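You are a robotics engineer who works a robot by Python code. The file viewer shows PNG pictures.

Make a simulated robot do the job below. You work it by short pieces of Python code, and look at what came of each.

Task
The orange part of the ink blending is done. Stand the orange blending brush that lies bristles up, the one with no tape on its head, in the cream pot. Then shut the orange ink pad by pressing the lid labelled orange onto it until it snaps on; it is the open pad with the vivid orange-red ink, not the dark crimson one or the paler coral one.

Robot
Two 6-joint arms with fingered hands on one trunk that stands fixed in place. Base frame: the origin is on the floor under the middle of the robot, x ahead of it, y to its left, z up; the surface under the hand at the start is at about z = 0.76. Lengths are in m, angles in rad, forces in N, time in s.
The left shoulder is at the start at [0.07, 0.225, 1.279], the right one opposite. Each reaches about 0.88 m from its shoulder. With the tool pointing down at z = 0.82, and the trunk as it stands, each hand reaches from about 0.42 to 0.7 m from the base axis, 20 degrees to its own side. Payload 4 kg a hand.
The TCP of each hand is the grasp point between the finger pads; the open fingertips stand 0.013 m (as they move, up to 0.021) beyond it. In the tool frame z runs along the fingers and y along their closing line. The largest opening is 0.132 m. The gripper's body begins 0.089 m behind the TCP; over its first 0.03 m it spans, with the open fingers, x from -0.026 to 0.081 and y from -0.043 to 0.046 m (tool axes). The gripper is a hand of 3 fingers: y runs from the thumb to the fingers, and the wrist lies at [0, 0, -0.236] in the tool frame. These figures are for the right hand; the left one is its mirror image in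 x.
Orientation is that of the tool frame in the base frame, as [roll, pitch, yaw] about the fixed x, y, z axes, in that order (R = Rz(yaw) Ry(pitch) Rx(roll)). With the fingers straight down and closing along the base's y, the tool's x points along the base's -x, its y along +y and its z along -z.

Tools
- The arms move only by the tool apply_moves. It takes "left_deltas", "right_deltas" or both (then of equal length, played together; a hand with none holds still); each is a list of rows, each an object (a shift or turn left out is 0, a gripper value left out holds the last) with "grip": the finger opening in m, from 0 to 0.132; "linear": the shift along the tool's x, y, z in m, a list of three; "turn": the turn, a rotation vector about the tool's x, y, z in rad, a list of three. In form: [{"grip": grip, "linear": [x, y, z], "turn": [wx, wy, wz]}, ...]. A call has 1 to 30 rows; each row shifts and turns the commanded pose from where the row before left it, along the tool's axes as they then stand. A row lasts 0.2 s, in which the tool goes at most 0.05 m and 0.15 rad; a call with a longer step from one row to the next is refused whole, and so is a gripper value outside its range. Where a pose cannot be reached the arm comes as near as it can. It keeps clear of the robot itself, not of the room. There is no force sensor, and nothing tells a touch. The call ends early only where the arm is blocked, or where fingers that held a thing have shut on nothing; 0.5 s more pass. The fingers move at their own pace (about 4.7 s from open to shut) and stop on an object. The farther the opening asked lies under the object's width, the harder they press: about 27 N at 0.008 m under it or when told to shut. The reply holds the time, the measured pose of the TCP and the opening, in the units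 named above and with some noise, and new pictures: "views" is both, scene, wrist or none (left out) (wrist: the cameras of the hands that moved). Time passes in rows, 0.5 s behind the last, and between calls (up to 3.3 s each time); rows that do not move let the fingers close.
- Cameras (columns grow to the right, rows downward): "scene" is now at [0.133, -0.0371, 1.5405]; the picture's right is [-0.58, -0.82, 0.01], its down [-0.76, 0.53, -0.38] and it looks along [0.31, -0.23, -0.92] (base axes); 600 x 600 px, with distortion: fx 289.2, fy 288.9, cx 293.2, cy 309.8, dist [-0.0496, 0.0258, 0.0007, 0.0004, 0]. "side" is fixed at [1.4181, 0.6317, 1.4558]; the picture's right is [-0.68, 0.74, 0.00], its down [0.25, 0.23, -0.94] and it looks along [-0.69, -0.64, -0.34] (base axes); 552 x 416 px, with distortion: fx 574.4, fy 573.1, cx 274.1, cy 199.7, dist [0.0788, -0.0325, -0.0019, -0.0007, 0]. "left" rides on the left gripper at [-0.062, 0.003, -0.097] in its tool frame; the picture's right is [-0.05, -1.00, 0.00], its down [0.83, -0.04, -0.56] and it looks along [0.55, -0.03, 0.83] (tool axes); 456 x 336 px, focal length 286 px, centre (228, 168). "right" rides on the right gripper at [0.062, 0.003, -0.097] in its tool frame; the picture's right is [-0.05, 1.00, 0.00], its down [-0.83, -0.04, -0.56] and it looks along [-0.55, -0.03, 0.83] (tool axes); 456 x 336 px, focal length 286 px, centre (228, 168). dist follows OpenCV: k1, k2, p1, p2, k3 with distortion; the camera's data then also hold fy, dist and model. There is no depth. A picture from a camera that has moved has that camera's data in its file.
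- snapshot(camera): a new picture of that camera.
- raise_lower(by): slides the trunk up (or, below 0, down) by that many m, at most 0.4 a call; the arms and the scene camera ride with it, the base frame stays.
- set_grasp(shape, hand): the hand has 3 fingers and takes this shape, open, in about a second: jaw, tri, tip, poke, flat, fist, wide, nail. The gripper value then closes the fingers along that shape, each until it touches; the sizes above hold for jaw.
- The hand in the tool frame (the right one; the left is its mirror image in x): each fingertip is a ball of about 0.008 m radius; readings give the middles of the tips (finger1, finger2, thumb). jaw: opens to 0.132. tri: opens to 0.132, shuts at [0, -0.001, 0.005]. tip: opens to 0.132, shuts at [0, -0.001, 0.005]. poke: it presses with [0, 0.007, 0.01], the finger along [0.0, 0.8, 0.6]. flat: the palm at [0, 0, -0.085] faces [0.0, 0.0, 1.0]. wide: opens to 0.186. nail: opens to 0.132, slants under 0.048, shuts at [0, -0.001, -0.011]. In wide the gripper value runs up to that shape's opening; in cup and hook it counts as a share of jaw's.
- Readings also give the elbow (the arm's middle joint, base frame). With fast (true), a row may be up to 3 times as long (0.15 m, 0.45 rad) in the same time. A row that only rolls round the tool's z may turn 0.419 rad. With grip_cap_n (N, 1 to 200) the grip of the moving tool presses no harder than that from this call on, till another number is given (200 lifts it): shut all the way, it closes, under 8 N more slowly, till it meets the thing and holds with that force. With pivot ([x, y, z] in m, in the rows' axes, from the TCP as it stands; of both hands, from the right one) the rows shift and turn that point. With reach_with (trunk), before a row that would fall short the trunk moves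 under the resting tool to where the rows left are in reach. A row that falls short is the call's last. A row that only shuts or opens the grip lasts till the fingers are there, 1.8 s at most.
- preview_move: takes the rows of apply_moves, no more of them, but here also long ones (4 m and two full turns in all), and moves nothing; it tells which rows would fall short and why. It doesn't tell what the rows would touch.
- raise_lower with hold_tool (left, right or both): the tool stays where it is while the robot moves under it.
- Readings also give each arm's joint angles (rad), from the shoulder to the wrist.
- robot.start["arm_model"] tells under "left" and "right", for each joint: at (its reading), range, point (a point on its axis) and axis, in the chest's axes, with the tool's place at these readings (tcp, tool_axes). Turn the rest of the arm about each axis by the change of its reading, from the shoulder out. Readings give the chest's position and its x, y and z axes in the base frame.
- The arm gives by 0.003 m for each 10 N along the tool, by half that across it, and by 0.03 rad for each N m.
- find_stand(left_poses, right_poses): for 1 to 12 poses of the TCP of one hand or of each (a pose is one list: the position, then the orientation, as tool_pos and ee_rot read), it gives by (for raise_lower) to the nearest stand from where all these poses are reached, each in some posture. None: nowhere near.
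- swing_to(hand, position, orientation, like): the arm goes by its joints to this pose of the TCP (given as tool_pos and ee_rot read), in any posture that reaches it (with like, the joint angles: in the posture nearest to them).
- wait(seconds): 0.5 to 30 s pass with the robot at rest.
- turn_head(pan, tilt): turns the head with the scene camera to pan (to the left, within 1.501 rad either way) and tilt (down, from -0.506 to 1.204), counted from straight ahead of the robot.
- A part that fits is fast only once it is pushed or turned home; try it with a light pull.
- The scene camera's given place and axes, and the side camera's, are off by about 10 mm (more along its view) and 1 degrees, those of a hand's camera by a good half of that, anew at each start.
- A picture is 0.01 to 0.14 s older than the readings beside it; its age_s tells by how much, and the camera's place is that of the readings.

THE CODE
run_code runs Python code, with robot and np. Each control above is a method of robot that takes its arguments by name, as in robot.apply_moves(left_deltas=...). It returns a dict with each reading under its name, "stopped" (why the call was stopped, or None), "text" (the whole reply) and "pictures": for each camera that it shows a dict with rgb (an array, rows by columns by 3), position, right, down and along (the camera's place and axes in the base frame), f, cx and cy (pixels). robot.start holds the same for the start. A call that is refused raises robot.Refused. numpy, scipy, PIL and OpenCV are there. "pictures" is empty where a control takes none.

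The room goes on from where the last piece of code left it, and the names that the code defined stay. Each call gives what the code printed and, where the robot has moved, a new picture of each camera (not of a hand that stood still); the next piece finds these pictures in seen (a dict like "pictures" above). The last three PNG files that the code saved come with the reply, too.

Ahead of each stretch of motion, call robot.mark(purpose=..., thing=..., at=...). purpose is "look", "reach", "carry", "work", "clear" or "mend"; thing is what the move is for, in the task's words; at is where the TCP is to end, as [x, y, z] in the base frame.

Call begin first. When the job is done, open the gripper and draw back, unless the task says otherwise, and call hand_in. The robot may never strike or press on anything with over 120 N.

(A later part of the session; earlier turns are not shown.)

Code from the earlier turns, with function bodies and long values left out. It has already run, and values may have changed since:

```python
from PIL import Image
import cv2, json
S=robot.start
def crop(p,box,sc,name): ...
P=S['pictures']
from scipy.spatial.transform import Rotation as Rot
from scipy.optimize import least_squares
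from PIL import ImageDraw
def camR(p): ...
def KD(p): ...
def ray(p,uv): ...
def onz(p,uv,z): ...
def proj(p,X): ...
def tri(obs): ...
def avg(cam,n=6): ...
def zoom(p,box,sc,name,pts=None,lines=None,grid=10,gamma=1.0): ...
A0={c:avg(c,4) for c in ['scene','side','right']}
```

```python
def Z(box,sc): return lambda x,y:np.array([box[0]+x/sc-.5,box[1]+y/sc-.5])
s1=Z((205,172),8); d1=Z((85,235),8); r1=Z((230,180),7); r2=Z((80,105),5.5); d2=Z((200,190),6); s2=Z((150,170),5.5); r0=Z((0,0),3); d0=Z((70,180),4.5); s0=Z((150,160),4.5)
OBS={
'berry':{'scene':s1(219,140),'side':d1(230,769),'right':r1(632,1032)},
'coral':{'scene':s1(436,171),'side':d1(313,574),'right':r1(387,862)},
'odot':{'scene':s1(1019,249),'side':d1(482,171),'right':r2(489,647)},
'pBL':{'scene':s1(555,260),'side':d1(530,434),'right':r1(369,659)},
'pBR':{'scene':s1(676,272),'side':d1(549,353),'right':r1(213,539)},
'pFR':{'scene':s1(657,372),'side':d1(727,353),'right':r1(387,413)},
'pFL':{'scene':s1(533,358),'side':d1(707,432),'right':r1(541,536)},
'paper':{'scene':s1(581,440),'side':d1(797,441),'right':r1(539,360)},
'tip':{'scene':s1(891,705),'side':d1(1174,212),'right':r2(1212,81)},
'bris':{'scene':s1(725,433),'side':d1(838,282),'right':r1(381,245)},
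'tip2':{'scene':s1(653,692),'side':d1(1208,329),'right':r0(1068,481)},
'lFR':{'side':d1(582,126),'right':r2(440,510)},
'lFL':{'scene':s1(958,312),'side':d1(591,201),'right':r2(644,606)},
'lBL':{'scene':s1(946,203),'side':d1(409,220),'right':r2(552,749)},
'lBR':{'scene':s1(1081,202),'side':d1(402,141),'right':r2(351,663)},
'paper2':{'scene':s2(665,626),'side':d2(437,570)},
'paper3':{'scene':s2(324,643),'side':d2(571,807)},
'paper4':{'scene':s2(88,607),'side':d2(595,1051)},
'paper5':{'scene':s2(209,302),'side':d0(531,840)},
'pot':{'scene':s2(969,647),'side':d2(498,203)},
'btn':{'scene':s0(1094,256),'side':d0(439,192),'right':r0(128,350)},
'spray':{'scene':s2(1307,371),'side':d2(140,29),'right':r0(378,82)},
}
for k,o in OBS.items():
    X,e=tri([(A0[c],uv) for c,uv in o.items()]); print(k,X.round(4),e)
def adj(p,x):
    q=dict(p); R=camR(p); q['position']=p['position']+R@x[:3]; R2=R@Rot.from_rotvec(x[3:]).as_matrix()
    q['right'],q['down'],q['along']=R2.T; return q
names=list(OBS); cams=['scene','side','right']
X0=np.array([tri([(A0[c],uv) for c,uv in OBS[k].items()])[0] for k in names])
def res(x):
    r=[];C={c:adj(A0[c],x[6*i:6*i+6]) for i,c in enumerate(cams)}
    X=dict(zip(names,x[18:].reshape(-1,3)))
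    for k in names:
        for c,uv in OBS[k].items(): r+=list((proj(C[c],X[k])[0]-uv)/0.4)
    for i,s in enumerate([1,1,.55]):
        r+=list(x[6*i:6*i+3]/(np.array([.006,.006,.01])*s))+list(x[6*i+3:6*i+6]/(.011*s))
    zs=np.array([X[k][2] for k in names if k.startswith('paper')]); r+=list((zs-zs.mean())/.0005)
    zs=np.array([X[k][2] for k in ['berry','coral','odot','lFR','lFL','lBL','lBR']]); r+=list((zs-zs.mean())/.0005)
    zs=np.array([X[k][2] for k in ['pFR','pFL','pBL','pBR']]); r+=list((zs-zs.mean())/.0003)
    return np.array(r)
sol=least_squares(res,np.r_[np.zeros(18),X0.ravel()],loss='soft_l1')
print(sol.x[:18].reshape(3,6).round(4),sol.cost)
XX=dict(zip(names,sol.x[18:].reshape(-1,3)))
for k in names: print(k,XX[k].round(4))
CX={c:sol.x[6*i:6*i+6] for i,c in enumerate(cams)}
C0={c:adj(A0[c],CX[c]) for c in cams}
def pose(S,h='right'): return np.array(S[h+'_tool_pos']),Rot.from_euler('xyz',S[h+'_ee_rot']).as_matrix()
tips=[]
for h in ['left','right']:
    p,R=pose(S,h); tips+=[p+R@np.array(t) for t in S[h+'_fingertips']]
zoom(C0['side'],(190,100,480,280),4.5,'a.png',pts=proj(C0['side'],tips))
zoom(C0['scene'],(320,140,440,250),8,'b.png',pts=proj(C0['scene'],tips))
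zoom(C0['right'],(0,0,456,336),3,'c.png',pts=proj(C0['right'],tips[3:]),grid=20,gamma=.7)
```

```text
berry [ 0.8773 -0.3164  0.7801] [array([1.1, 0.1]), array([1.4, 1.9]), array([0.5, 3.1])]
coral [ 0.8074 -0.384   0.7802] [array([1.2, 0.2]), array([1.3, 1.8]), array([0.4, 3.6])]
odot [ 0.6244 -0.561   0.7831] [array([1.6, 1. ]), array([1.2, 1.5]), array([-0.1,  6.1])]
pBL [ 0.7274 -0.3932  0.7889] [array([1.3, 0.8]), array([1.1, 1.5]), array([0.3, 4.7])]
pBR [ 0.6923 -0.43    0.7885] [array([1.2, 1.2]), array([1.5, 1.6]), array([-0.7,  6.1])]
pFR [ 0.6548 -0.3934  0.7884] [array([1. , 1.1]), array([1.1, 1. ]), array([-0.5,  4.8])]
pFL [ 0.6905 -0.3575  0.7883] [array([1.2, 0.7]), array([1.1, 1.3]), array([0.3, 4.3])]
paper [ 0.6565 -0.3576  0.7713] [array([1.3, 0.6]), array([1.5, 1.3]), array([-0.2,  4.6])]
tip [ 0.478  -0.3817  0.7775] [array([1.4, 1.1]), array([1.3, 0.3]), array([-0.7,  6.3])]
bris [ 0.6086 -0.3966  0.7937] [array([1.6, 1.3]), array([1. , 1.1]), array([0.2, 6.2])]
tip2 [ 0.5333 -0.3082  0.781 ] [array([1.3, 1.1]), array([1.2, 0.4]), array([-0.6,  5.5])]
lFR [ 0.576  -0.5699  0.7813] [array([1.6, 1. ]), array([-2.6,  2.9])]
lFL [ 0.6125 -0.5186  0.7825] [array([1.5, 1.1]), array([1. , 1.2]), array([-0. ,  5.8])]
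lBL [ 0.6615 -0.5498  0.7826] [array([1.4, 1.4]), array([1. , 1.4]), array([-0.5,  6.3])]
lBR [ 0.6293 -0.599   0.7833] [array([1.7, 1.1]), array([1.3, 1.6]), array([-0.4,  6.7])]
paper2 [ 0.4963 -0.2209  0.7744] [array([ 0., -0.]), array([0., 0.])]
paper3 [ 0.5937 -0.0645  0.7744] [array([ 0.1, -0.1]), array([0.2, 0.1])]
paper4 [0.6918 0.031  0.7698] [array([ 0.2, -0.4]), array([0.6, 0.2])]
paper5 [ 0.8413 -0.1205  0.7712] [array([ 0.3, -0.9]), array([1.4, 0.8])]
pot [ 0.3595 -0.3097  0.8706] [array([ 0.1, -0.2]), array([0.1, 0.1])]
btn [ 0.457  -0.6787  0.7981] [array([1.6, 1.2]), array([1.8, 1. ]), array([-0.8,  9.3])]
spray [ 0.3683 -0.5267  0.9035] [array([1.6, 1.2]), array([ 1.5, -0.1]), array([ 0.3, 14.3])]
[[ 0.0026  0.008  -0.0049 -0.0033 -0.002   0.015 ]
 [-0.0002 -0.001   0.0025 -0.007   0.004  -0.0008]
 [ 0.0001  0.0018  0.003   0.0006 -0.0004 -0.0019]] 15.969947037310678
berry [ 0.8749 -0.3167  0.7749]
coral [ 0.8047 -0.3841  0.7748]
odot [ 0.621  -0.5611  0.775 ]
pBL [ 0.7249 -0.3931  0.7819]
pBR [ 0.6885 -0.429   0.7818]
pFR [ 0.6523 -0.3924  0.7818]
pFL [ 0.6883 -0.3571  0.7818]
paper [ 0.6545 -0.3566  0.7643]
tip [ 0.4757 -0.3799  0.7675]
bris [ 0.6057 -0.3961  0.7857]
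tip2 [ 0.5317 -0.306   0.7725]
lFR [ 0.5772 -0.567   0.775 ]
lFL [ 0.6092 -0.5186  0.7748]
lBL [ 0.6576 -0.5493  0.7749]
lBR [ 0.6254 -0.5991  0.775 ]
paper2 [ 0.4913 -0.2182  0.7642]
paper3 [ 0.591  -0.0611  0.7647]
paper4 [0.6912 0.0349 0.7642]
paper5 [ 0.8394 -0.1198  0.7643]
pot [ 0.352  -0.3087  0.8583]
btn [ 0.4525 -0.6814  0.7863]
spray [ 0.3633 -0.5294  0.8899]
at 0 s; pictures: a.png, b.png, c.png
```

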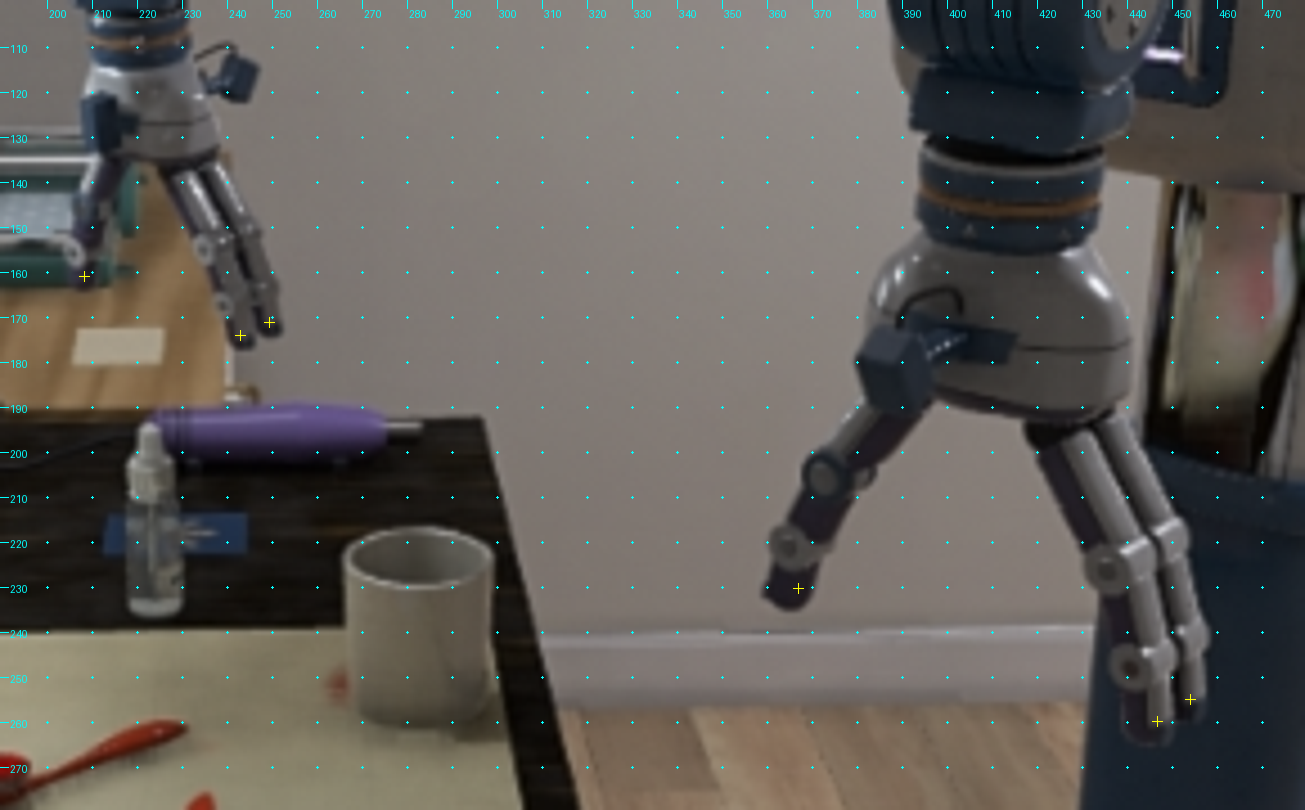

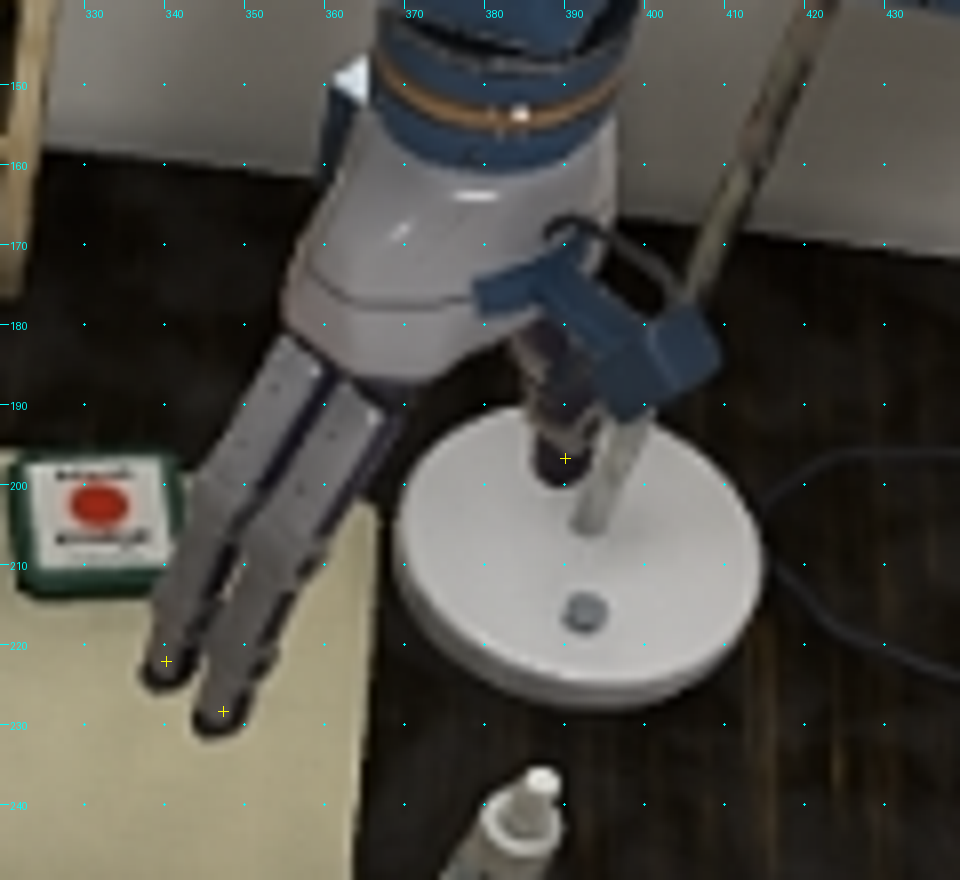

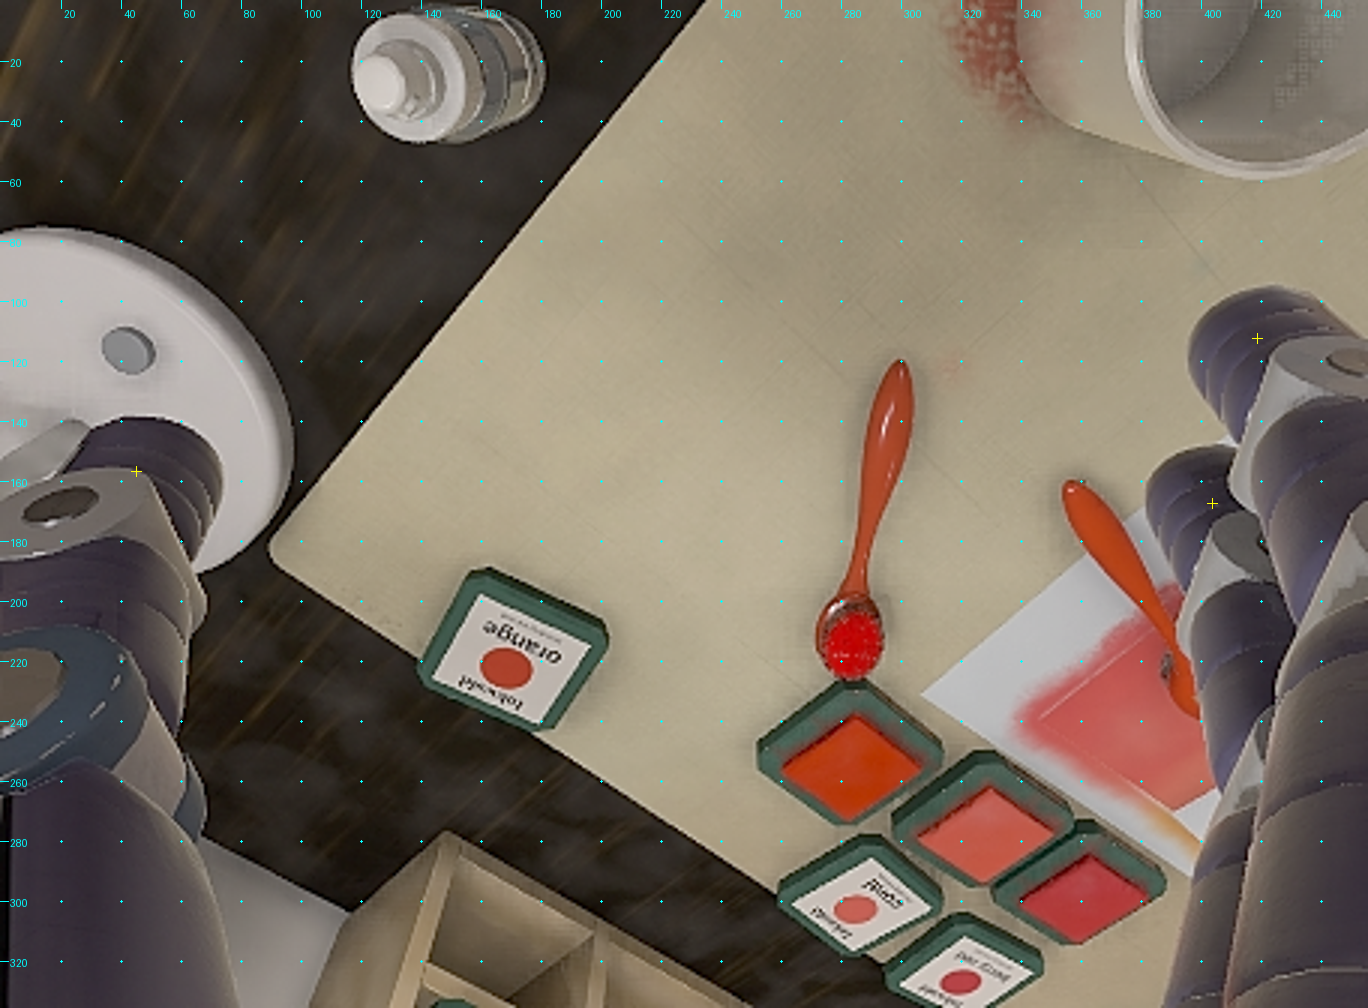

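```python
zoom(C0['side'],(110,70,260,250),6,'a.png')
zoom(C0['scene'],(290,20,480,240),5,'b.png')
# brush profile from the hand camera
p=C0['right']; a=p['rgb'].astype(float)
red=(a[...,0]-a[...,1])/(a[...,0]+a[...,1]+1)
from scipy.ndimage import map_coordinates
prof=[]
for v in range(120,226,4):
    us=np.arange(266,312,.05); val=map_coordinates(red,[np.full_like(us,v),us],order=1)
    m=us[val>.25]
    if len(m)==0: continue
    L,Rr=onz(p,[(m[0],v),(m[-1],v)],0.771); c=(L+Rr)/2
    prof.append((v,(m[0]+m[-1])/2)); print(v,c.round(4),round(np.linalg.norm(L-Rr),4))
# height from side camera
q=C0['side']; a=q['rgb'].astype(float); reds=a[...,0]-a[...,1]
cl=[]
for u in range(197,231):
    v0=int(round(273-(u-197)*13/33)); vs=np.arange(v0-6,v0+7); w=np.clip(reds[vs,u]-12,0,None); cl.append((u,(w*vs).sum()/w.sum(),w.sum()/w.max()))
cl=np.array(cl)
for v,u in prof[:20]:
    zs=np.arange(.755,.79,.0002); X=np.array([onz(p,[(u,v)],z)[0] for z in zs]); uv=proj(q,X)
    e=uv[:,1]-np.interp(uv[:,0],cl[:,0],cl[:,1]); i=np.argmin(abs(e)); print(v,X[i].round(4),np.interp(uv[i,0],cl[:,0],cl[:,2]).round(1))
th=np.linspace(0,2*np.pi,60)
def circ(c,r,z): return np.c_[c[0]+r*np.cos(th),c[1]+r*np.sin(th),np.full_like(th,z)]
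ims=[]
for c,box,sc in [('right',(320,0,456,80),5),('scene',(300,265,350,320),8),('side',(255,210,310,268),8)]:
    zoom(C0[c],box,sc,'t.png',lines=[proj(C0[c],circ(XX['pot'],.044,.858)),proj(C0[c],circ(XX['pot'],.04,.764))]); ims.append(Image.open('t.png').copy())
def hcat(ims,name):
    W=sum(i.width for i in ims);H=max(i.height for i in ims);o=Image.new('RGB',(W,H));x=0
    for i in ims:o.paste(i,(x,0));x+=i.width
    o.save(name)
import os; os.remove('t.png')
hcat(ims,'c.png')
```

```text
120 [ 0.4754 -0.3811  0.771 ] 0.0036
124 [ 0.4804 -0.3816  0.771 ] 0.01
128 [ 0.4856 -0.3819  0.771 ] 0.0135
132 [ 0.4908 -0.3821  0.771 ] 0.0161
136 [ 0.496  -0.3825  0.771 ] 0.0177
140 [ 0.5014 -0.383   0.771 ] 0.0183
144 [ 0.5068 -0.3834  0.771 ] 0.0191
148 [ 0.5123 -0.3841  0.771 ] 0.0192
152 [ 0.5178 -0.3847  0.771 ] 0.0183
156 [ 0.5235 -0.3856  0.771 ] 0.0174
160 [ 0.5292 -0.3863  0.771 ] 0.0159
164 [ 0.535  -0.3872  0.771 ] 0.0137
168 [ 0.5409 -0.3883  0.771 ] 0.0121
172 [ 0.5469 -0.3892  0.771 ] 0.0106
176 [ 0.5529 -0.3902  0.771 ] 0.0088
180 [ 0.5591 -0.3912  0.771 ] 0.0085
184 [ 0.5654 -0.3921  0.771 ] 0.0083
188 [ 0.5717 -0.3931  0.771 ] 0.0085
192 [ 0.5782 -0.3937  0.771 ] 0.0103
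196 [ 0.5848 -0.3944  0.771 ] 0.0138
200 [ 0.5915 -0.3952  0.771 ] 0.0204
204 [ 0.5983 -0.3956  0.771 ] 0.0274
208 [ 0.6052 -0.3958  0.771 ] 0.0312
212 [ 0.6123 -0.3952  0.771 ] 0.0332
216 [ 0.6194 -0.3951  0.771 ] 0.0325
220 [ 0.6268 -0.3941  0.771 ] 0.0264
224 [ 0.6342 -0.3938  0.771 ] 0.0178
120 [ 0.4768 -0.3801  0.767 ] 3.2
124 [ 0.4814 -0.381   0.7684] 3.3
128 [ 0.4861 -0.3815  0.7696] 3.6
132 [ 0.4908 -0.3821  0.7708] 4.1
136 [ 0.4957 -0.3827  0.7718] 4.4
140 [ 0.5008 -0.3833  0.7724] 4.7
144 [ 0.506  -0.3838  0.7728] 4.8
148 [ 0.5113 -0.3845  0.773 ] 4.8
152 [ 0.5169 -0.3851  0.773 ] 4.9
156 [ 0.5226 -0.386   0.7728] 4.8
160 [ 0.5284 -0.3866  0.7726] 4.5
164 [ 0.5344 -0.3875  0.7722] 4.2
168 [ 0.5408 -0.3883  0.7712] 3.9
172 [ 0.5475 -0.389   0.7698] 3.6
176 [ 0.554  -0.3898  0.7692] 3.5
180 [ 0.5606 -0.3907  0.7686] 3.4
184 [ 0.5672 -0.3915  0.768 ] 3.2
188 [ 0.5737 -0.3925  0.768 ] 3.1
192 [ 0.5802 -0.3931  0.768 ] 3.2
196 [ 0.5857 -0.3942  0.7696] 3.8
at 0 s; pictures: a.png, b.png, c.png
```

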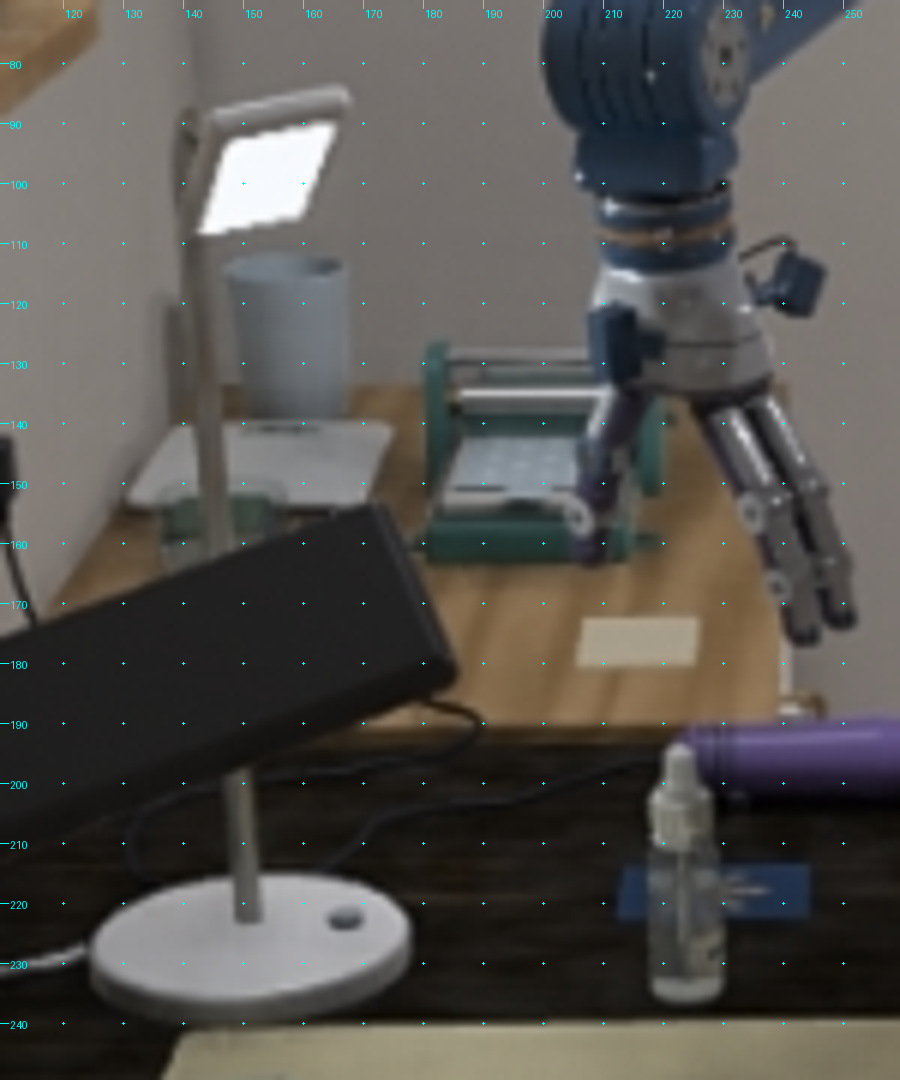

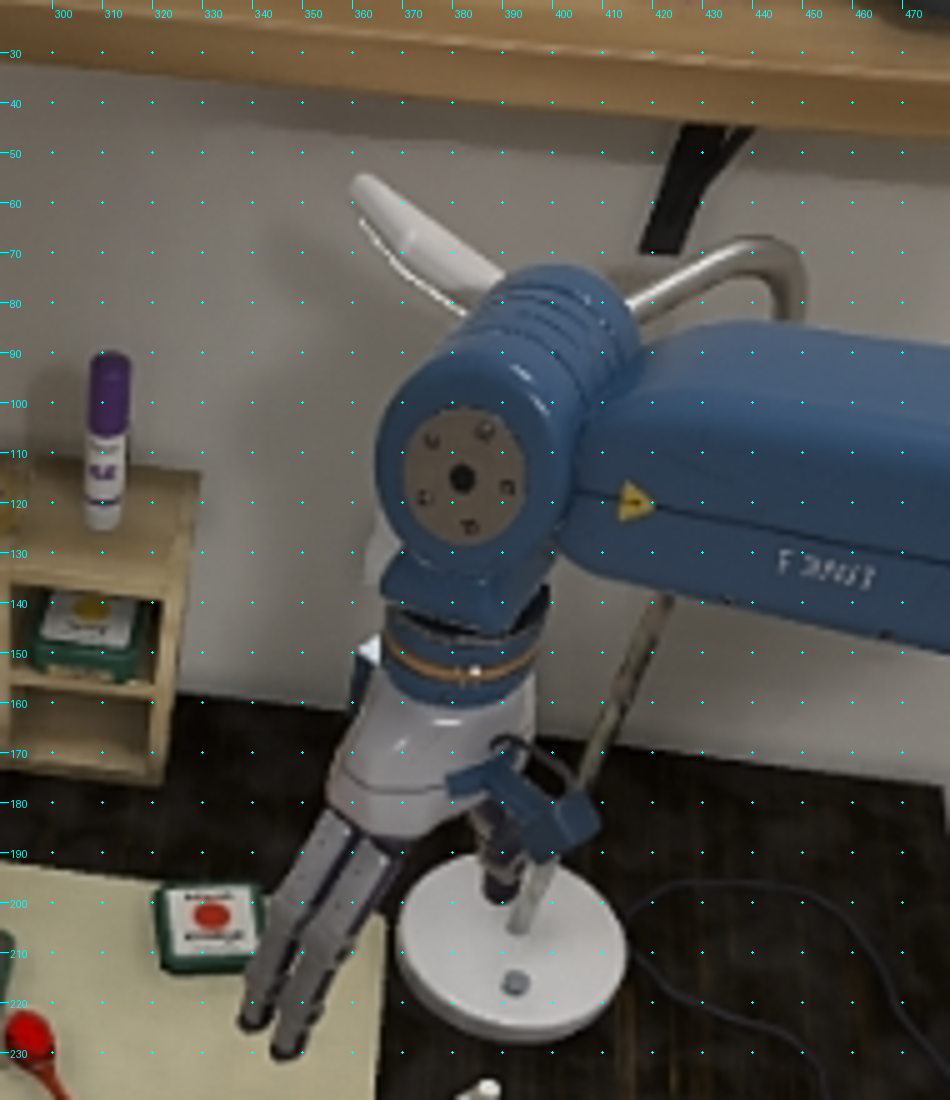

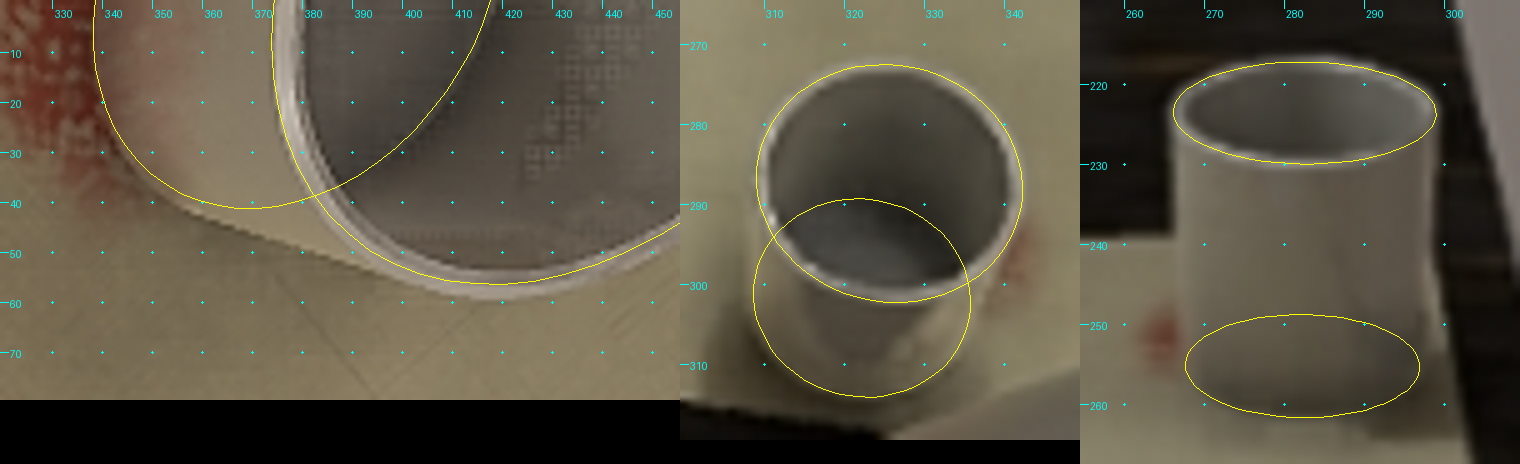

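```python
print('lamp head',tri([(C0['side'],Z((110,70),6)(345,95)),(C0['scene'],Z((290,20),5)(412,238))]), tri([(C0['side'],Z((110,70),6)(210,120)),(C0['scene'],Z((290,20),5)(360,180))]))
print('lamp foot',tri([(C0['side'],Z((110,70),6)(248,920)),(C0['scene'],Z((290,20),5)(519,928))]))
print('rack corner',tri([(C0['side'],d0(66,152)),(C0['scene'],Z((290,20),5)(186,582))]))
def RX(a):return Rot.from_rotvec([a,0,0]).as_matrix()
def RY(a):return Rot.from_rotvec([0,a,0]).as_matrix()
def RZ(a):return Rot.from_rotvec([0,0,a]).as_matrix()
RD=np.diag([-1.,1,-1])
M=S['arm_model']['right']; Cc=np.array(S['chest position']); Cr=np.array(S['chest axes']).T
def fk(q,dz=0,tilt=.0195):
    R=np.eye(3);t=np.zeros(3);pts=[]
    for i in range(7):
        p=np.array(M['point'][i]);pts.append(R@p+t)
        if i==2: continue
        Ri=Rot.from_rotvec(np.array(M['axis'][i])*(q[i]-M['at'][i])).as_matrix()
        t=R@(p-Ri@p)+t;R=R@Ri
    W=lambda x:RY(tilt)@(Cc+Cr@x+[0,0,dz])
    return W(R@np.array(M['tcp'])+t),RY(tilt)@Cr@R@np.array(M['tool_axes']).T,[W(x) for x in pts]
q0=np.array(M['at']); print(fk(q0)[:2],pose(S))
idx=[0,1,3,4,5,6]
def ik(p,R,q,dz=0):
    def f(x):
        qq=np.zeros(7);qq[idx]=x;a,b,_=fk(qq,dz);return np.r_[a-p,.2*Rot.from_matrix(b@R.T).as_rotvec()]
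    s=least_squares(f,q[idx],method='lm');qq=np.zeros(7);qq[idx]=s.x;return qq,np.linalg.norm(s.fun)
def P6(p,R): return list(map(float,p))+list(map(float,Rot.from_matrix(R).as_euler('xyz')))
d=np.radians
pg=np.array([.566,-.3915,.777]);Rg=RZ(d(-8))@RD
lid=np.mean([XX[k] for k in ['lFR','lFL','lBL','lBR']],0);pad=np.mean([XX[k] for k in ['pFR','pFL','pBL','pBR']],0);print(lid,pad)
print(robot.find_stand(right_poses=[P6([*lid[:2],.777],RZ(d(-33+90))@RD),P6([*pad[:2],.77],RZ(d(-45+90))@RD)])['text'])
print(robot.find_stand(right_poses=[P6([*lid[:2],.777],RZ(d(-33-90))@RD),P6([*pad[:2],.77],RZ(d(-45-90))@RD)])['text'])
np.set_printoptions(precision=4,suppress=True,linewidth=160)
for dz in [0,-.1,-.2]:
    qg,e=ik(pg,Rg,np.array([1.7,.3,0,1.1,.4,.8,1.8]),dz);print('dz',dz,'grasp',qg.round(2),round(e,4))
    for yaw in [-120,-90,-60,-30,0,30,60,90,120]:
        q=qg.copy();tot=0
        for s in np.linspace(0,1,12):
            R=RZ(d(-8+(yaw+8)*s))@RY(-d(62)*s)@RD;p=pg+(np.array([.353,-.3085,.96])-pg)*s
            qn,e=ik(p,R,q,dz);tot+=abs(qn-q);q=qn
        q2,e2=ik(p-[0,0,.1],R,q,dz)
        print(yaw,q.round(2),round(e,4),q2.round(2),round(e2,4),tot.sum().round(2),fk(q2,dz)[2][3].round(2))
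    for yaw in [57,-123]:
        print('lid',yaw,ik(np.r_[lid[:2],.777],RZ(d(yaw))@RD,qg,dz))
```

```text
lamp head (array([ 0.5422714 , -0.52158612,  1.22403657]), [array([-0.2, -0.3]), array([-0.2,  0.6])]) (array([ 0.59329945, -0.54272942,  1.21700492]), [array([-0.1, -0.2]), array([-0.1,  0.3])])
lamp foot (array([ 0.48578426, -0.71723999,  0.78486199]), [array([0., 0.]), array([ 0., -0.])])
rack corner (array([ 0.74685832, -0.6185777 ,  0.92056795]), [array([-0.3, -0.4]), array([-0.1,  0.4])])
(array([ 0.40669001, -0.46085274,  1.00170312]), array([[-9.95308107e-01, -1.46424765e-03, -9.61800334e-02],
       [-7.93900000e-04,  9.99999120e-01, -6.91135000e-03],
       [ 9.61814640e-02, -6.85219171e-03, -9.95307575e-01]])) (array([ 0.4073, -0.4617,  1.0026]), array([[-9.95299105e-01, -2.31142822e-04, -9.68485322e-02],
       [ 4.05431540e-04,  9.99978446e-01, -6.55315548e-03],
       [ 9.68479594e-02, -6.56161523e-03, -9.95277558e-01]]))
[ 0.61735765 -0.55849423  0.77491344] [ 0.68849314 -0.39287506  0.78183097]
by: None
by: None
dz 0 grasp [1.69 0.36 0.   1.18 3.06 0.49 1.42] 0.0
-120 [ 2.03 -0.39  0.    1.87  2.56  1.08  4.49] 0.0 [ 1.71 -0.29  0.    1.62  2.42  1.11  4.63] 0.0 11.59 [ 0.41 -0.13  1.29]
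-90 [ 2.13 -0.83  0.    2.16  2.39  0.66  4.55] 0.0 [ 1.73 -0.53  0.    1.91  1.99  0.92  4.9 ] 0.0 12.76 [ 0.37 -0.06  1.29]
-60 [ 2.16 -1.39  0.    2.44  1.51  0.26  5.48] 0.0 [ 1.62 -0.59  0.    2.15  1.34  1.11  5.34] 0.0 13.94 [ 0.36 -0.04  1.26]
-30 [ 1.68 -0.34  0.    2.63  0.73  1.77  5.42] 0.0 [ 1.41 -0.15  0.    2.3   0.62  1.84  5.23] 0.0 13.05 [ 0.4  -0.18  1.19]
0 [ 1.81  1.57  0.    2.59 -0.95  1.27  3.58] 0.0125 [ 1.39  0.65  0.    2.28 -0.65  1.86  4.29] 0.0 12.71 [ 0.34 -0.42  1.2 ]
30 [ 1.78  1.57  0.    2.28 -1.51  0.95  3.9 ] 0.0664 [ 1.83  1.57  0.    2.1  -1.66  0.69  4.15] 0.0022 14.46 [ 0.1  -0.55  1.25]
60 [ 2.21  1.57  0.    1.77  6.41 -0.9  -4.03] 0.0641 [ 2.05  1.57  0.    1.85  6.6  -0.64 -4.3 ] 0.0005 16.85 [ 0.11 -0.55  1.25]
90 [ 2.49  1.57  0.    1.75  5.86 -1.15 -3.68] 0.0114 [ 1.77  0.97  0.    1.57  6.79 -1.09 -4.51] 0.0 14.23 [ 0.28 -0.49  1.28]
120 [ 2.06  0.85  0.    1.58  3.19  1.34 -1.16] 0.0 [ 1.66  0.66  0.    1.31  3.47  1.36 -1.42] 0.0 17.51 [ 0.35 -0.42  1.26]
lid 57 (array([ 1.2156,  0.5181,  0.    ,  0.187 ,  3.3524,  0.9871, -0.0152]), np.float64(0.021357692125854526))
lid -123 (array([1.2155, 0.5183, 0.    , 0.187 , 3.3525, 0.9872, 3.1263]), np.float64(0.021310316682364997))
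dz -0.1 grasp [2.   0.42 0.   1.4  2.83 0.56 1.58] 0.0
-120 [ 2.36 -0.47  0.    2.02  2.7   1.13  4.26] 0.0 [ 2.03 -0.38  0.    1.86  2.56  1.08  4.49] 0.0 10.4 [ 0.38 -0.1   1.28]
-90 [ 2.72 -1.46  0.    2.33  3.69  0.68  3.16] 0.0 [ 2.13 -0.82  0.    2.16  2.38  0.67  4.55] 0.0 15.25 [0.3  0.01 1.27]
-60 [ 2.63 -1.57  0.    2.65 -0.84  0.32  7.57] 0.0417 [ 2.32 -1.8   0.    2.44 -1.51  0.16  8.64] 0.0 15.52 [0.06 0.09 1.11]
-30 [ 2.2  -1.39  0.    2.91  0.54  0.99  6.24] 0.0 [ 1.69 -0.34  0.    2.62  0.73  1.76  5.41] 0.0 15.14 [ 0.4  -0.12  1.18]
0 [ 2.    1.57  0.    2.9  -0.7   1.54  3.29] 0.0421 [ 1.82  1.57  0.    2.59 -0.94  1.26  3.58] 0.0123 11.52 [ 0.1  -0.55  1.15]
30 [ 1.92  1.57  0.    2.8  -0.89  1.28  3.18] 0.111 [ 1.79  1.57  0.    2.28 -1.51  0.95  3.9 ] 0.0662 11.58 [ 0.1  -0.55  1.15]
60 [ 2.62  1.57  0.    1.73  2.89  1.16 -0.28] 0.1105 [ 2.22  1.57  0.    1.77  3.26  0.9  -0.87] 0.0632 11.42 [ 0.11 -0.55  1.15]
90 [ 2.78  1.57  0.    1.76  2.67  1.39 -0.25] 0.0432 [ 2.49  1.57  0.    1.75  2.72  1.15 -0.53] 0.0103 9.67 [ 0.12 -0.55  1.16]
120 [ 3.28  2.09  0.    1.72  2.2   2.01 -0.  ] 0.0 [ 3.24  2.29  0.    1.57  1.9   2.07 -0.19] 0.0 9.97 [ 0.14 -0.47  0.97]
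lid 57 (array([ 1.3954,  0.5489,  0.    ,  0.187 ,  3.2495,  1.2185, -0.0017]), np.float64(0.00013777244821488942))
lid -123 (array([1.3953, 0.5491, 0.    , 0.187 , 3.2496, 1.2186, 3.1398]), np.float64(8.823606225402709e-05))
dz -0.2 grasp [2.26 0.47 0.   1.51 2.71 0.73 1.67] 0.0
-120 [ 2.65 -0.51  0.    2.07  2.75  1.27  4.02] 0.0 [ 2.35 -0.47  0.    2.01  2.69  1.13  4.26] 0.0 8.78 [ 0.32 -0.08  1.25]
-90 [ 3.15 -1.57  0.    2.36  3.79  0.92  2.71] 0.01 [ 2.69 -1.38  0.    2.33  3.57  0.64  3.27] 0.0 14.48 [0.15 0.09 1.12]
-60 [ 3.3  -1.57  0.    2.72 -1.57  0.7   7.69] 0.0498 [ 2.63 -1.57  0.    2.64 -0.87  0.31  7.6 ] 0.0408 16.11 [0.12 0.1  1.06]
-30 [ 3.1  -1.56  0.    3.08 -0.51  1.09  6.58] 0.0088 [ 2.28 -1.84  0.    2.9   0.23  0.81  6.78] 0.0 17.18 [0.05 0.09 1.  ]
0 [3.03 1.57 0.   3.14 0.37 1.76 3.14] 0.0511 [ 2.02  1.57  0.    2.9  -0.68  1.54  3.29] 0.0419 9.24 [ 0.1  -0.55  1.05]
30 [3.43 1.57 0.   3.06 0.89 1.51 2.8 ] 0.12 [ 1.94  1.57  0.    2.8  -0.87  1.27  3.17] 0.1108 8.1 [ 0.1  -0.55  1.05]
60 [3.26 1.57 0.   1.88 2.47 1.39 0.56] 0.1232 [ 2.63  1.57  0.    1.73  2.89  1.15 -0.27] 0.1093 8.46 [ 0.12 -0.55  1.06]
90 [3.14 1.57 0.   1.79 2.65 1.58 0.08] 0.055 [ 2.78  1.57  0.    1.76  2.67  1.39 -0.25] 0.042 8.23 [ 0.12 -0.55  1.07]
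120 [3.47 1.99 0.   1.77 2.42 2.02 0.21] 0.0 [3.3  2.1  0.   1.71 2.19 2.02 0.  ] 0.0 9.12 [ 0.14 -0.5   0.92]
lid 57 (array([1.8448, 0.5954, 0.    , 0.6368, 2.9864, 1.1508, 0.0595]), np.float64(2.212558049387991e-16))
lid -123 (array([1.8454, 0.5957, 0.    , 0.6378, 2.9859, 1.1502, 3.2012]), np.float64(4.069458416410752e-16))
at 0 s; pictures: scene, side
```

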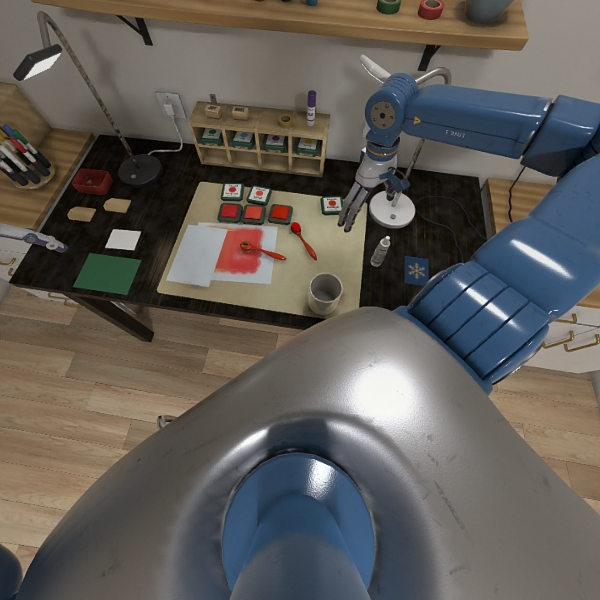

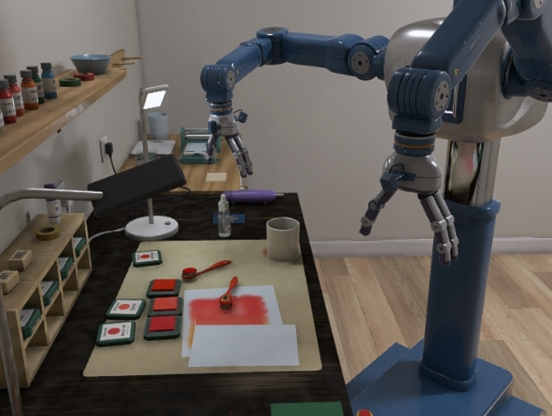

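```python
lampP=np.array([[.542,-.522,1.224],[.593,-.543,1.217],[.50,-.62,1.17],[.55,-.64,1.165],[.52,-.57,1.195],[.57,-.59,1.19]]+[[.486,-.717,z] for z in np.arange(.8,1.2,.05)])
bu=np.array([np.cos(d(-8)),np.sin(d(-8)),0])
Rg=RZ(d(-8))@RY(d(4))@RZ(np.pi)@RD
ppre=np.array([.563,-.391,.765])-Rg[:,2]*.075
qpre,e=ik(ppre,Rg,np.array([1.9,.4,0,1.4,-.1,-.5,1.4]));print(qpre,e,Rg)
for s in np.linspace(0,1,11):
    q=q0+(qpre-q0)*s;p,R,pts=fk(q);print(round(s,1),p,R[:,2].round(2),pts[5].round(3),np.linalg.norm(lampP-pts[5],axis=1).min().round(3))
def rows_from(poses,p,R,grips=None):
    rows=[]
    for i,(pn,Rn) in enumerate(poses):
        r={'linear':[float(x) for x in R.T@(pn-p)],'turn':[float(x) for x in Rot.from_matrix(R.T@Rn).as_rotvec()]}
        if grips is not None and grips[i] is not None: r['grip']=float(grips[i])
        rows.append(r);p,R=pn,Rn
    return rows
def steps(rows): return np.array([[np.linalg.norm(r['linear']),np.linalg.norm(r['turn'])] for r in rows])
def optpath(qa,qb,n,dz=0,wj=.5,wp=12):
    def un(x):
        Q=np.zeros((n+1,7));Q[0]=qa;Q[-1]=qb;Q[1:-1][:,idx]=x.reshape(-1,6);return Q
    def f(x):
        Q=un(x);F=[fk(q,dz) for q in Q]
        return np.r_[wj*np.diff(Q,axis=0).ravel(),wp*np.diff([a[0] for a in F],axis=0).ravel(),Rot.from_matrix([F[i][1].T@F[i+1][1] for i in range(n)]).as_rotvec().ravel()]
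    x=np.linspace(qa,qb,n+1)[1:-1][:,idx].ravel()
    return un(least_squares(f,x,max_nfev=12).x)
Q=optpath(q0,qpre,8)
for q in Q:
    p,R,pts=fk(q);print(q.round(2),p,R[:,2].round(2),pts[5].round(3),np.linalg.norm(lampP-pts[5],axis=1).min().round(3))
for t in [55,60]:
    Rp=RZ(d(-18))@RY(-d(t))@RZ(np.pi)@RD
    print(ik(np.array([.372,-.315,.86]),Rp,np.array([1.4,.3,0,2.2,0,1.8,1.4])),robot.find_stand(right_poses=[P6([.372,-.315,.86],Rp)])['text'])
for nm,c,y in [('lid',lid,-123),('pad',pad,-135)]:
    print(nm,robot.find_stand(right_poses=[P6([*c[:2],.777],RZ(d(y))@RD)])['text'])
```

```text
[ 1.8489  0.3825  0.      1.2395 -0.1851 -0.6486  1.4948] 3.261771678286274e-16 [[ 0.9879 -0.1392 -0.0691]
 [-0.1388 -0.9903  0.0097]
 [-0.0698  0.     -0.9976]]
0.0 [ 0.4067 -0.4609  1.0017] [-0.1  -0.01 -1.  ] [ 0.43  -0.459  1.237] 0.129
0.1 [ 0.4489 -0.5285  0.9958] [ 0.06 -0.21 -0.98] [ 0.436 -0.478  1.226] 0.115
0.2 [ 0.4944 -0.5851  1.0062] [ 0.21 -0.39 -0.9 ] [ 0.444 -0.493  1.218] 0.102
0.3 [ 0.5444 -0.6188  1.0247] [ 0.38 -0.49 -0.79] [ 0.456 -0.503  1.21 ] 0.089
0.4 [ 0.596  -0.6232  1.0396] [ 0.53 -0.49 -0.69] [ 0.47  -0.507  1.203] 0.076
0.5 [ 0.642  -0.5994  1.0402] [ 0.65 -0.39 -0.65] [ 0.488 -0.506  1.193] 0.064
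0.6 [ 0.6728 -0.5546  1.0205] [ 0.7  -0.24 -0.68] [ 0.509 -0.498  1.181] 0.06
0.7 [ 0.6807 -0.5006  0.9817] [ 0.64 -0.07 -0.77] [ 0.53  -0.483  1.163] 0.073
0.8 [ 0.6624 -0.4499  0.9315] [ 0.47  0.05 -0.88] [ 0.551 -0.46   1.14 ] 0.105
0.9 [ 0.6216 -0.4121  0.8808] [ 0.22  0.08 -0.97] [ 0.57  -0.431  1.111] 0.148
1.0 [ 0.5682 -0.3917  0.8398] [-0.07  0.01 -1.  ] [ 0.584 -0.394  1.076] 0.201
[3.   1.52 0.   1.94 1.59 1.5  1.94] [ 0.4067 -0.4609  1.0017] [-0.1  -0.01 -1.  ] [ 0.43  -0.459  1.237] 0.129
[2.85 1.4  0.   2.05 1.45 1.23 1.78] [ 0.4281 -0.4512  0.9781] [ 0.05 -0.11 -0.99] [ 0.416 -0.425  1.213] 0.159
[2.7  1.27 0.   2.1  1.27 0.97 1.65] [ 0.4501 -0.4413  0.9545] [ 0.19 -0.16 -0.97] [ 0.405 -0.404  1.183] 0.186
[2.54 1.16 0.   2.1  1.06 0.74 1.55] [ 0.4726 -0.4312  0.9311] [ 0.32 -0.15 -0.94] [ 0.398 -0.396  1.152] 0.205
[2.39 1.05 0.   2.05 0.82 0.51 1.48] [ 0.4952 -0.4211  0.9078] [ 0.41 -0.09 -0.91] [ 0.399 -0.4    1.122] 0.214
[2.25 0.95 0.   1.94 0.56 0.27 1.43] [ 0.5172 -0.4115  0.8853] [ 0.45  0.02 -0.89] [ 0.411 -0.417  1.096] 0.211
[ 2.12  0.82  0.    1.75  0.26 -0.03  1.46] [ 0.5368 -0.4036  0.8663] [ 0.38  0.16 -0.91] [ 0.447 -0.441  1.082] 0.187
[ 1.99  0.6   0.    1.5   0.01 -0.36  1.51] [ 0.5528 -0.3976  0.8524] [ 0.16  0.17 -0.97] [ 0.515 -0.437  1.082] 0.168
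[ 1.85  0.38  0.    1.24 -0.19 -0.65  1.49] [ 0.5682 -0.3917  0.8398] [-0.07  0.01 -1.  ] [ 0.584 -0.394  1.076] 0.201
(array([1.5157, 0.263 , 0.    , 2.3628, 0.0326, 1.8226, 1.6247]), np.float64(1.4558934043066302e-16)) by: 0.0
(array([1.4393, 0.2116, 0.    , 2.316 , 0.0803, 1.9343, 1.6795]), np.float64(2.551849249767826e-16)) by: 0.0
lid by: None
pad by: None
at 0 s; pictures: scene, side
```

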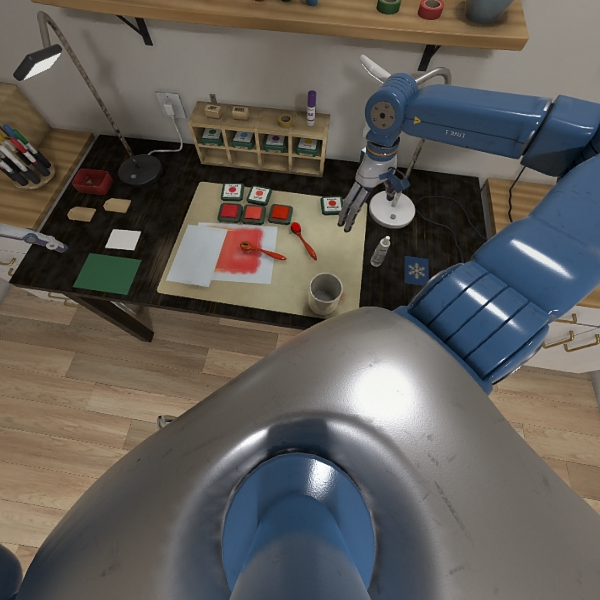

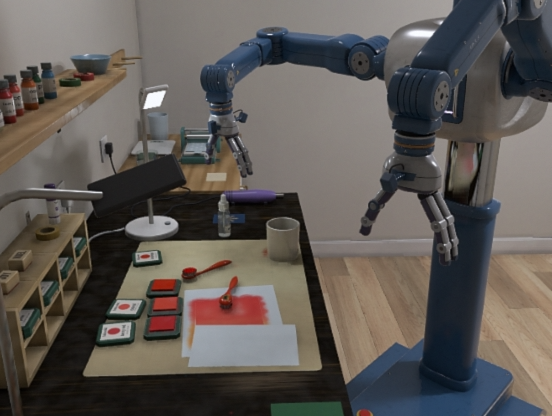

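```python
sh=np.array([.09,-.225,0])
def leanR(c,ang):
    u=np.r_[c[:2]-sh[:2],0];u/=np.linalg.norm(u)
    return Rot.from_rotvec(np.cross(u,[0,0,1])*d(ang)).as_matrix()
for nm,c,y in [('lid',lid,-123),('pad',pad,-135)]:
    for an in [2,4,6,8,12,16]:
        R=leanR(c,an)@RZ(d(y))@RD;p=np.r_[c[:2],.777];w=p-R[:,2]*.236
        print(nm,an,np.linalg.norm(w[:2]-sh[:2]).round(3),robot.find_stand(right_poses=[P6(p,R)])['text'])
from scipy.interpolate import CubicSpline
cs=CubicSpline(np.linspace(0,1,len(Q)),Q)
p0,R0=pose(S)
ss=np.linspace(0,1,400);F=[fk(cs(s))[:2] for s in ss]
ang=np.r_[0,np.cumsum([Rot.from_matrix(F[i][1].T@F[i+1][1]).magnitude() for i in range(399)])];print(ang[-1])
w=np.r_[.45,.8,np.ones(22),.8,.45];sv=np.interp(np.cumsum(w)/w.sum()*ang[-1],ang,ss)
poses1=[fk(cs(s))[:2] for s in sv]
poses1=[(p,Rot.from_matrix(R).as_matrix()) for p,R in poses1]
rows1=rows_from(poses1,p0,R0);print(steps(rows1).max(0),cs(sv)[:,5].round(2))
r=robot.preview_move(right_deltas=rows1);print(r)
r=robot.preview_move(right_deltas=rows_from(poses1+[(ppre+Rg[:,2]*.075,Rg)],p0,R0));print(r)
r=robot.preview_move(right_deltas=rows_from(poses1+[(np.r_[lid[:2],.777],RZ(d(-123))@RD)],p0,R0));print(r)
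```

```text
lid 2 0.616 by: None
lid 4 0.607 by: None
lid 6 0.599 by: None
lid 8 0.591 by: -0.3
lid 12 0.575 by: -0.2
lid 16 0.559 by: -0.2
pad 2 0.613 by: None
pad 4 0.605 by: None
pad 6 0.597 by: None
pad 8 0.589 by: -0.3
pad 12 0.573 by: -0.2
pad 16 0.557 by: -0.2
3.200121171006407
[0.012  0.1306] [ 1.46  1.38  1.29  1.2   1.11  1.02  0.93  0.85  0.76  0.68  0.6   0.53  0.45  0.37  0.28  0.19  0.09 -0.01 -0.11 -0.2  -0.3  -0.39 -0.47 -0.55 -0.62 -0.65]
{'stopped': None, 'text': "right hand would fall short: row 18, 19, 20, 21, 22, 23, 24, 25, 26 (row 18: the arm can't take that pose from this posture; short by 0.007 m and 0.105 rad; another posture of the arm reaches the last pose; with reach_with the robot looks for a place from which the rows are in reach)\nright fingertips at the last pose, as now bent (base frame): [[0.569, -0.467, 0.838], [0.545, -0.463, 0.839], [0.578, -0.318, 0.84]]", 'right hand would fall short': "row 18, 19, 20, 21, 22, 23, 24, 25, 26 (row 18: the arm can't take that pose from this posture; short by 0.007 m and 0.105 rad; another posture of the arm reaches the last pose; with reach_with the robot looks for a place from which the rows are in reach)", 'right fingertips at the last pose, as now bent (base frame)': [[0.569, -0.467, 0.838], [0.545, -0.463, 0.839], [0.578, -0.318, 0.84]], 'pictures': {}}
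{'stopped': None, 'text': "right hand would fall short: row 18, 19, 20, 21, 22, 23, 24, 25, 26, 27 (row 18: the arm can't take that pose from this posture; short by 0.007 m and 0.105 rad; another posture of the arm reaches the last pose; with reach_with the robot looks for a place from which the rows are in reach)\nright fingertips at the last pose, as now bent (base frame): [[0.566, -0.466, 0.763], [0.542, -0.463, 0.764], [0.574, -0.317, 0.765]]", 'right hand would fall short': "row 18, 19, 20, 21, 22, 23, 24, 25, 26, 27 (row 18: the arm can't take that pose from this posture; short by 0.007 m and 0.105 rad; another posture of the arm reaches the last pose; with reach_with the robot looks for a place from which the rows are in reach)", 'right fingertips at the last pose, as now bent (base frame)': [[0.566, -0.466, 0.763], [0.542, -0.463, 0.764], [0.574, -0.317, 0.765]], 'pictures': {}}
{'stopped': None, 'text': "right hand would fall short: row 18, 19, 20, 21, 22, 23, 24, 25, 26, 27 (row 18: the arm can't take that pose from this posture; short by 0.007 m and 0.105 rad; the last pose is in reach with the trunk moved by -0.2 m; with reach_with the robot looks for a place from which the rows are in reach)\nright fingertips at the last pose, as now bent (base frame): [[0.687, -0.589, 0.778], [0.674, -0.609, 0.778], [0.556, -0.518, 0.776]]", 'right hand would fall short': "row 18, 19, 20, 21, 22, 23, 24, 25, 26, 27 (row 18: the arm can't take that pose from this posture; short by 0.007 m and 0.105 rad; the last pose is in reach with the trunk moved by -0.2 m; with reach_with the robot looks for a place from which the rows are in reach)", 'right fingertips at the last pose, as now bent (base frame)': [[0.687, -0.589, 0.778], [0.674, -0.609, 0.778], [0.556, -0.518, 0.776]], 'pictures':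 {}}
at 0 s; pictures: scene, side
```

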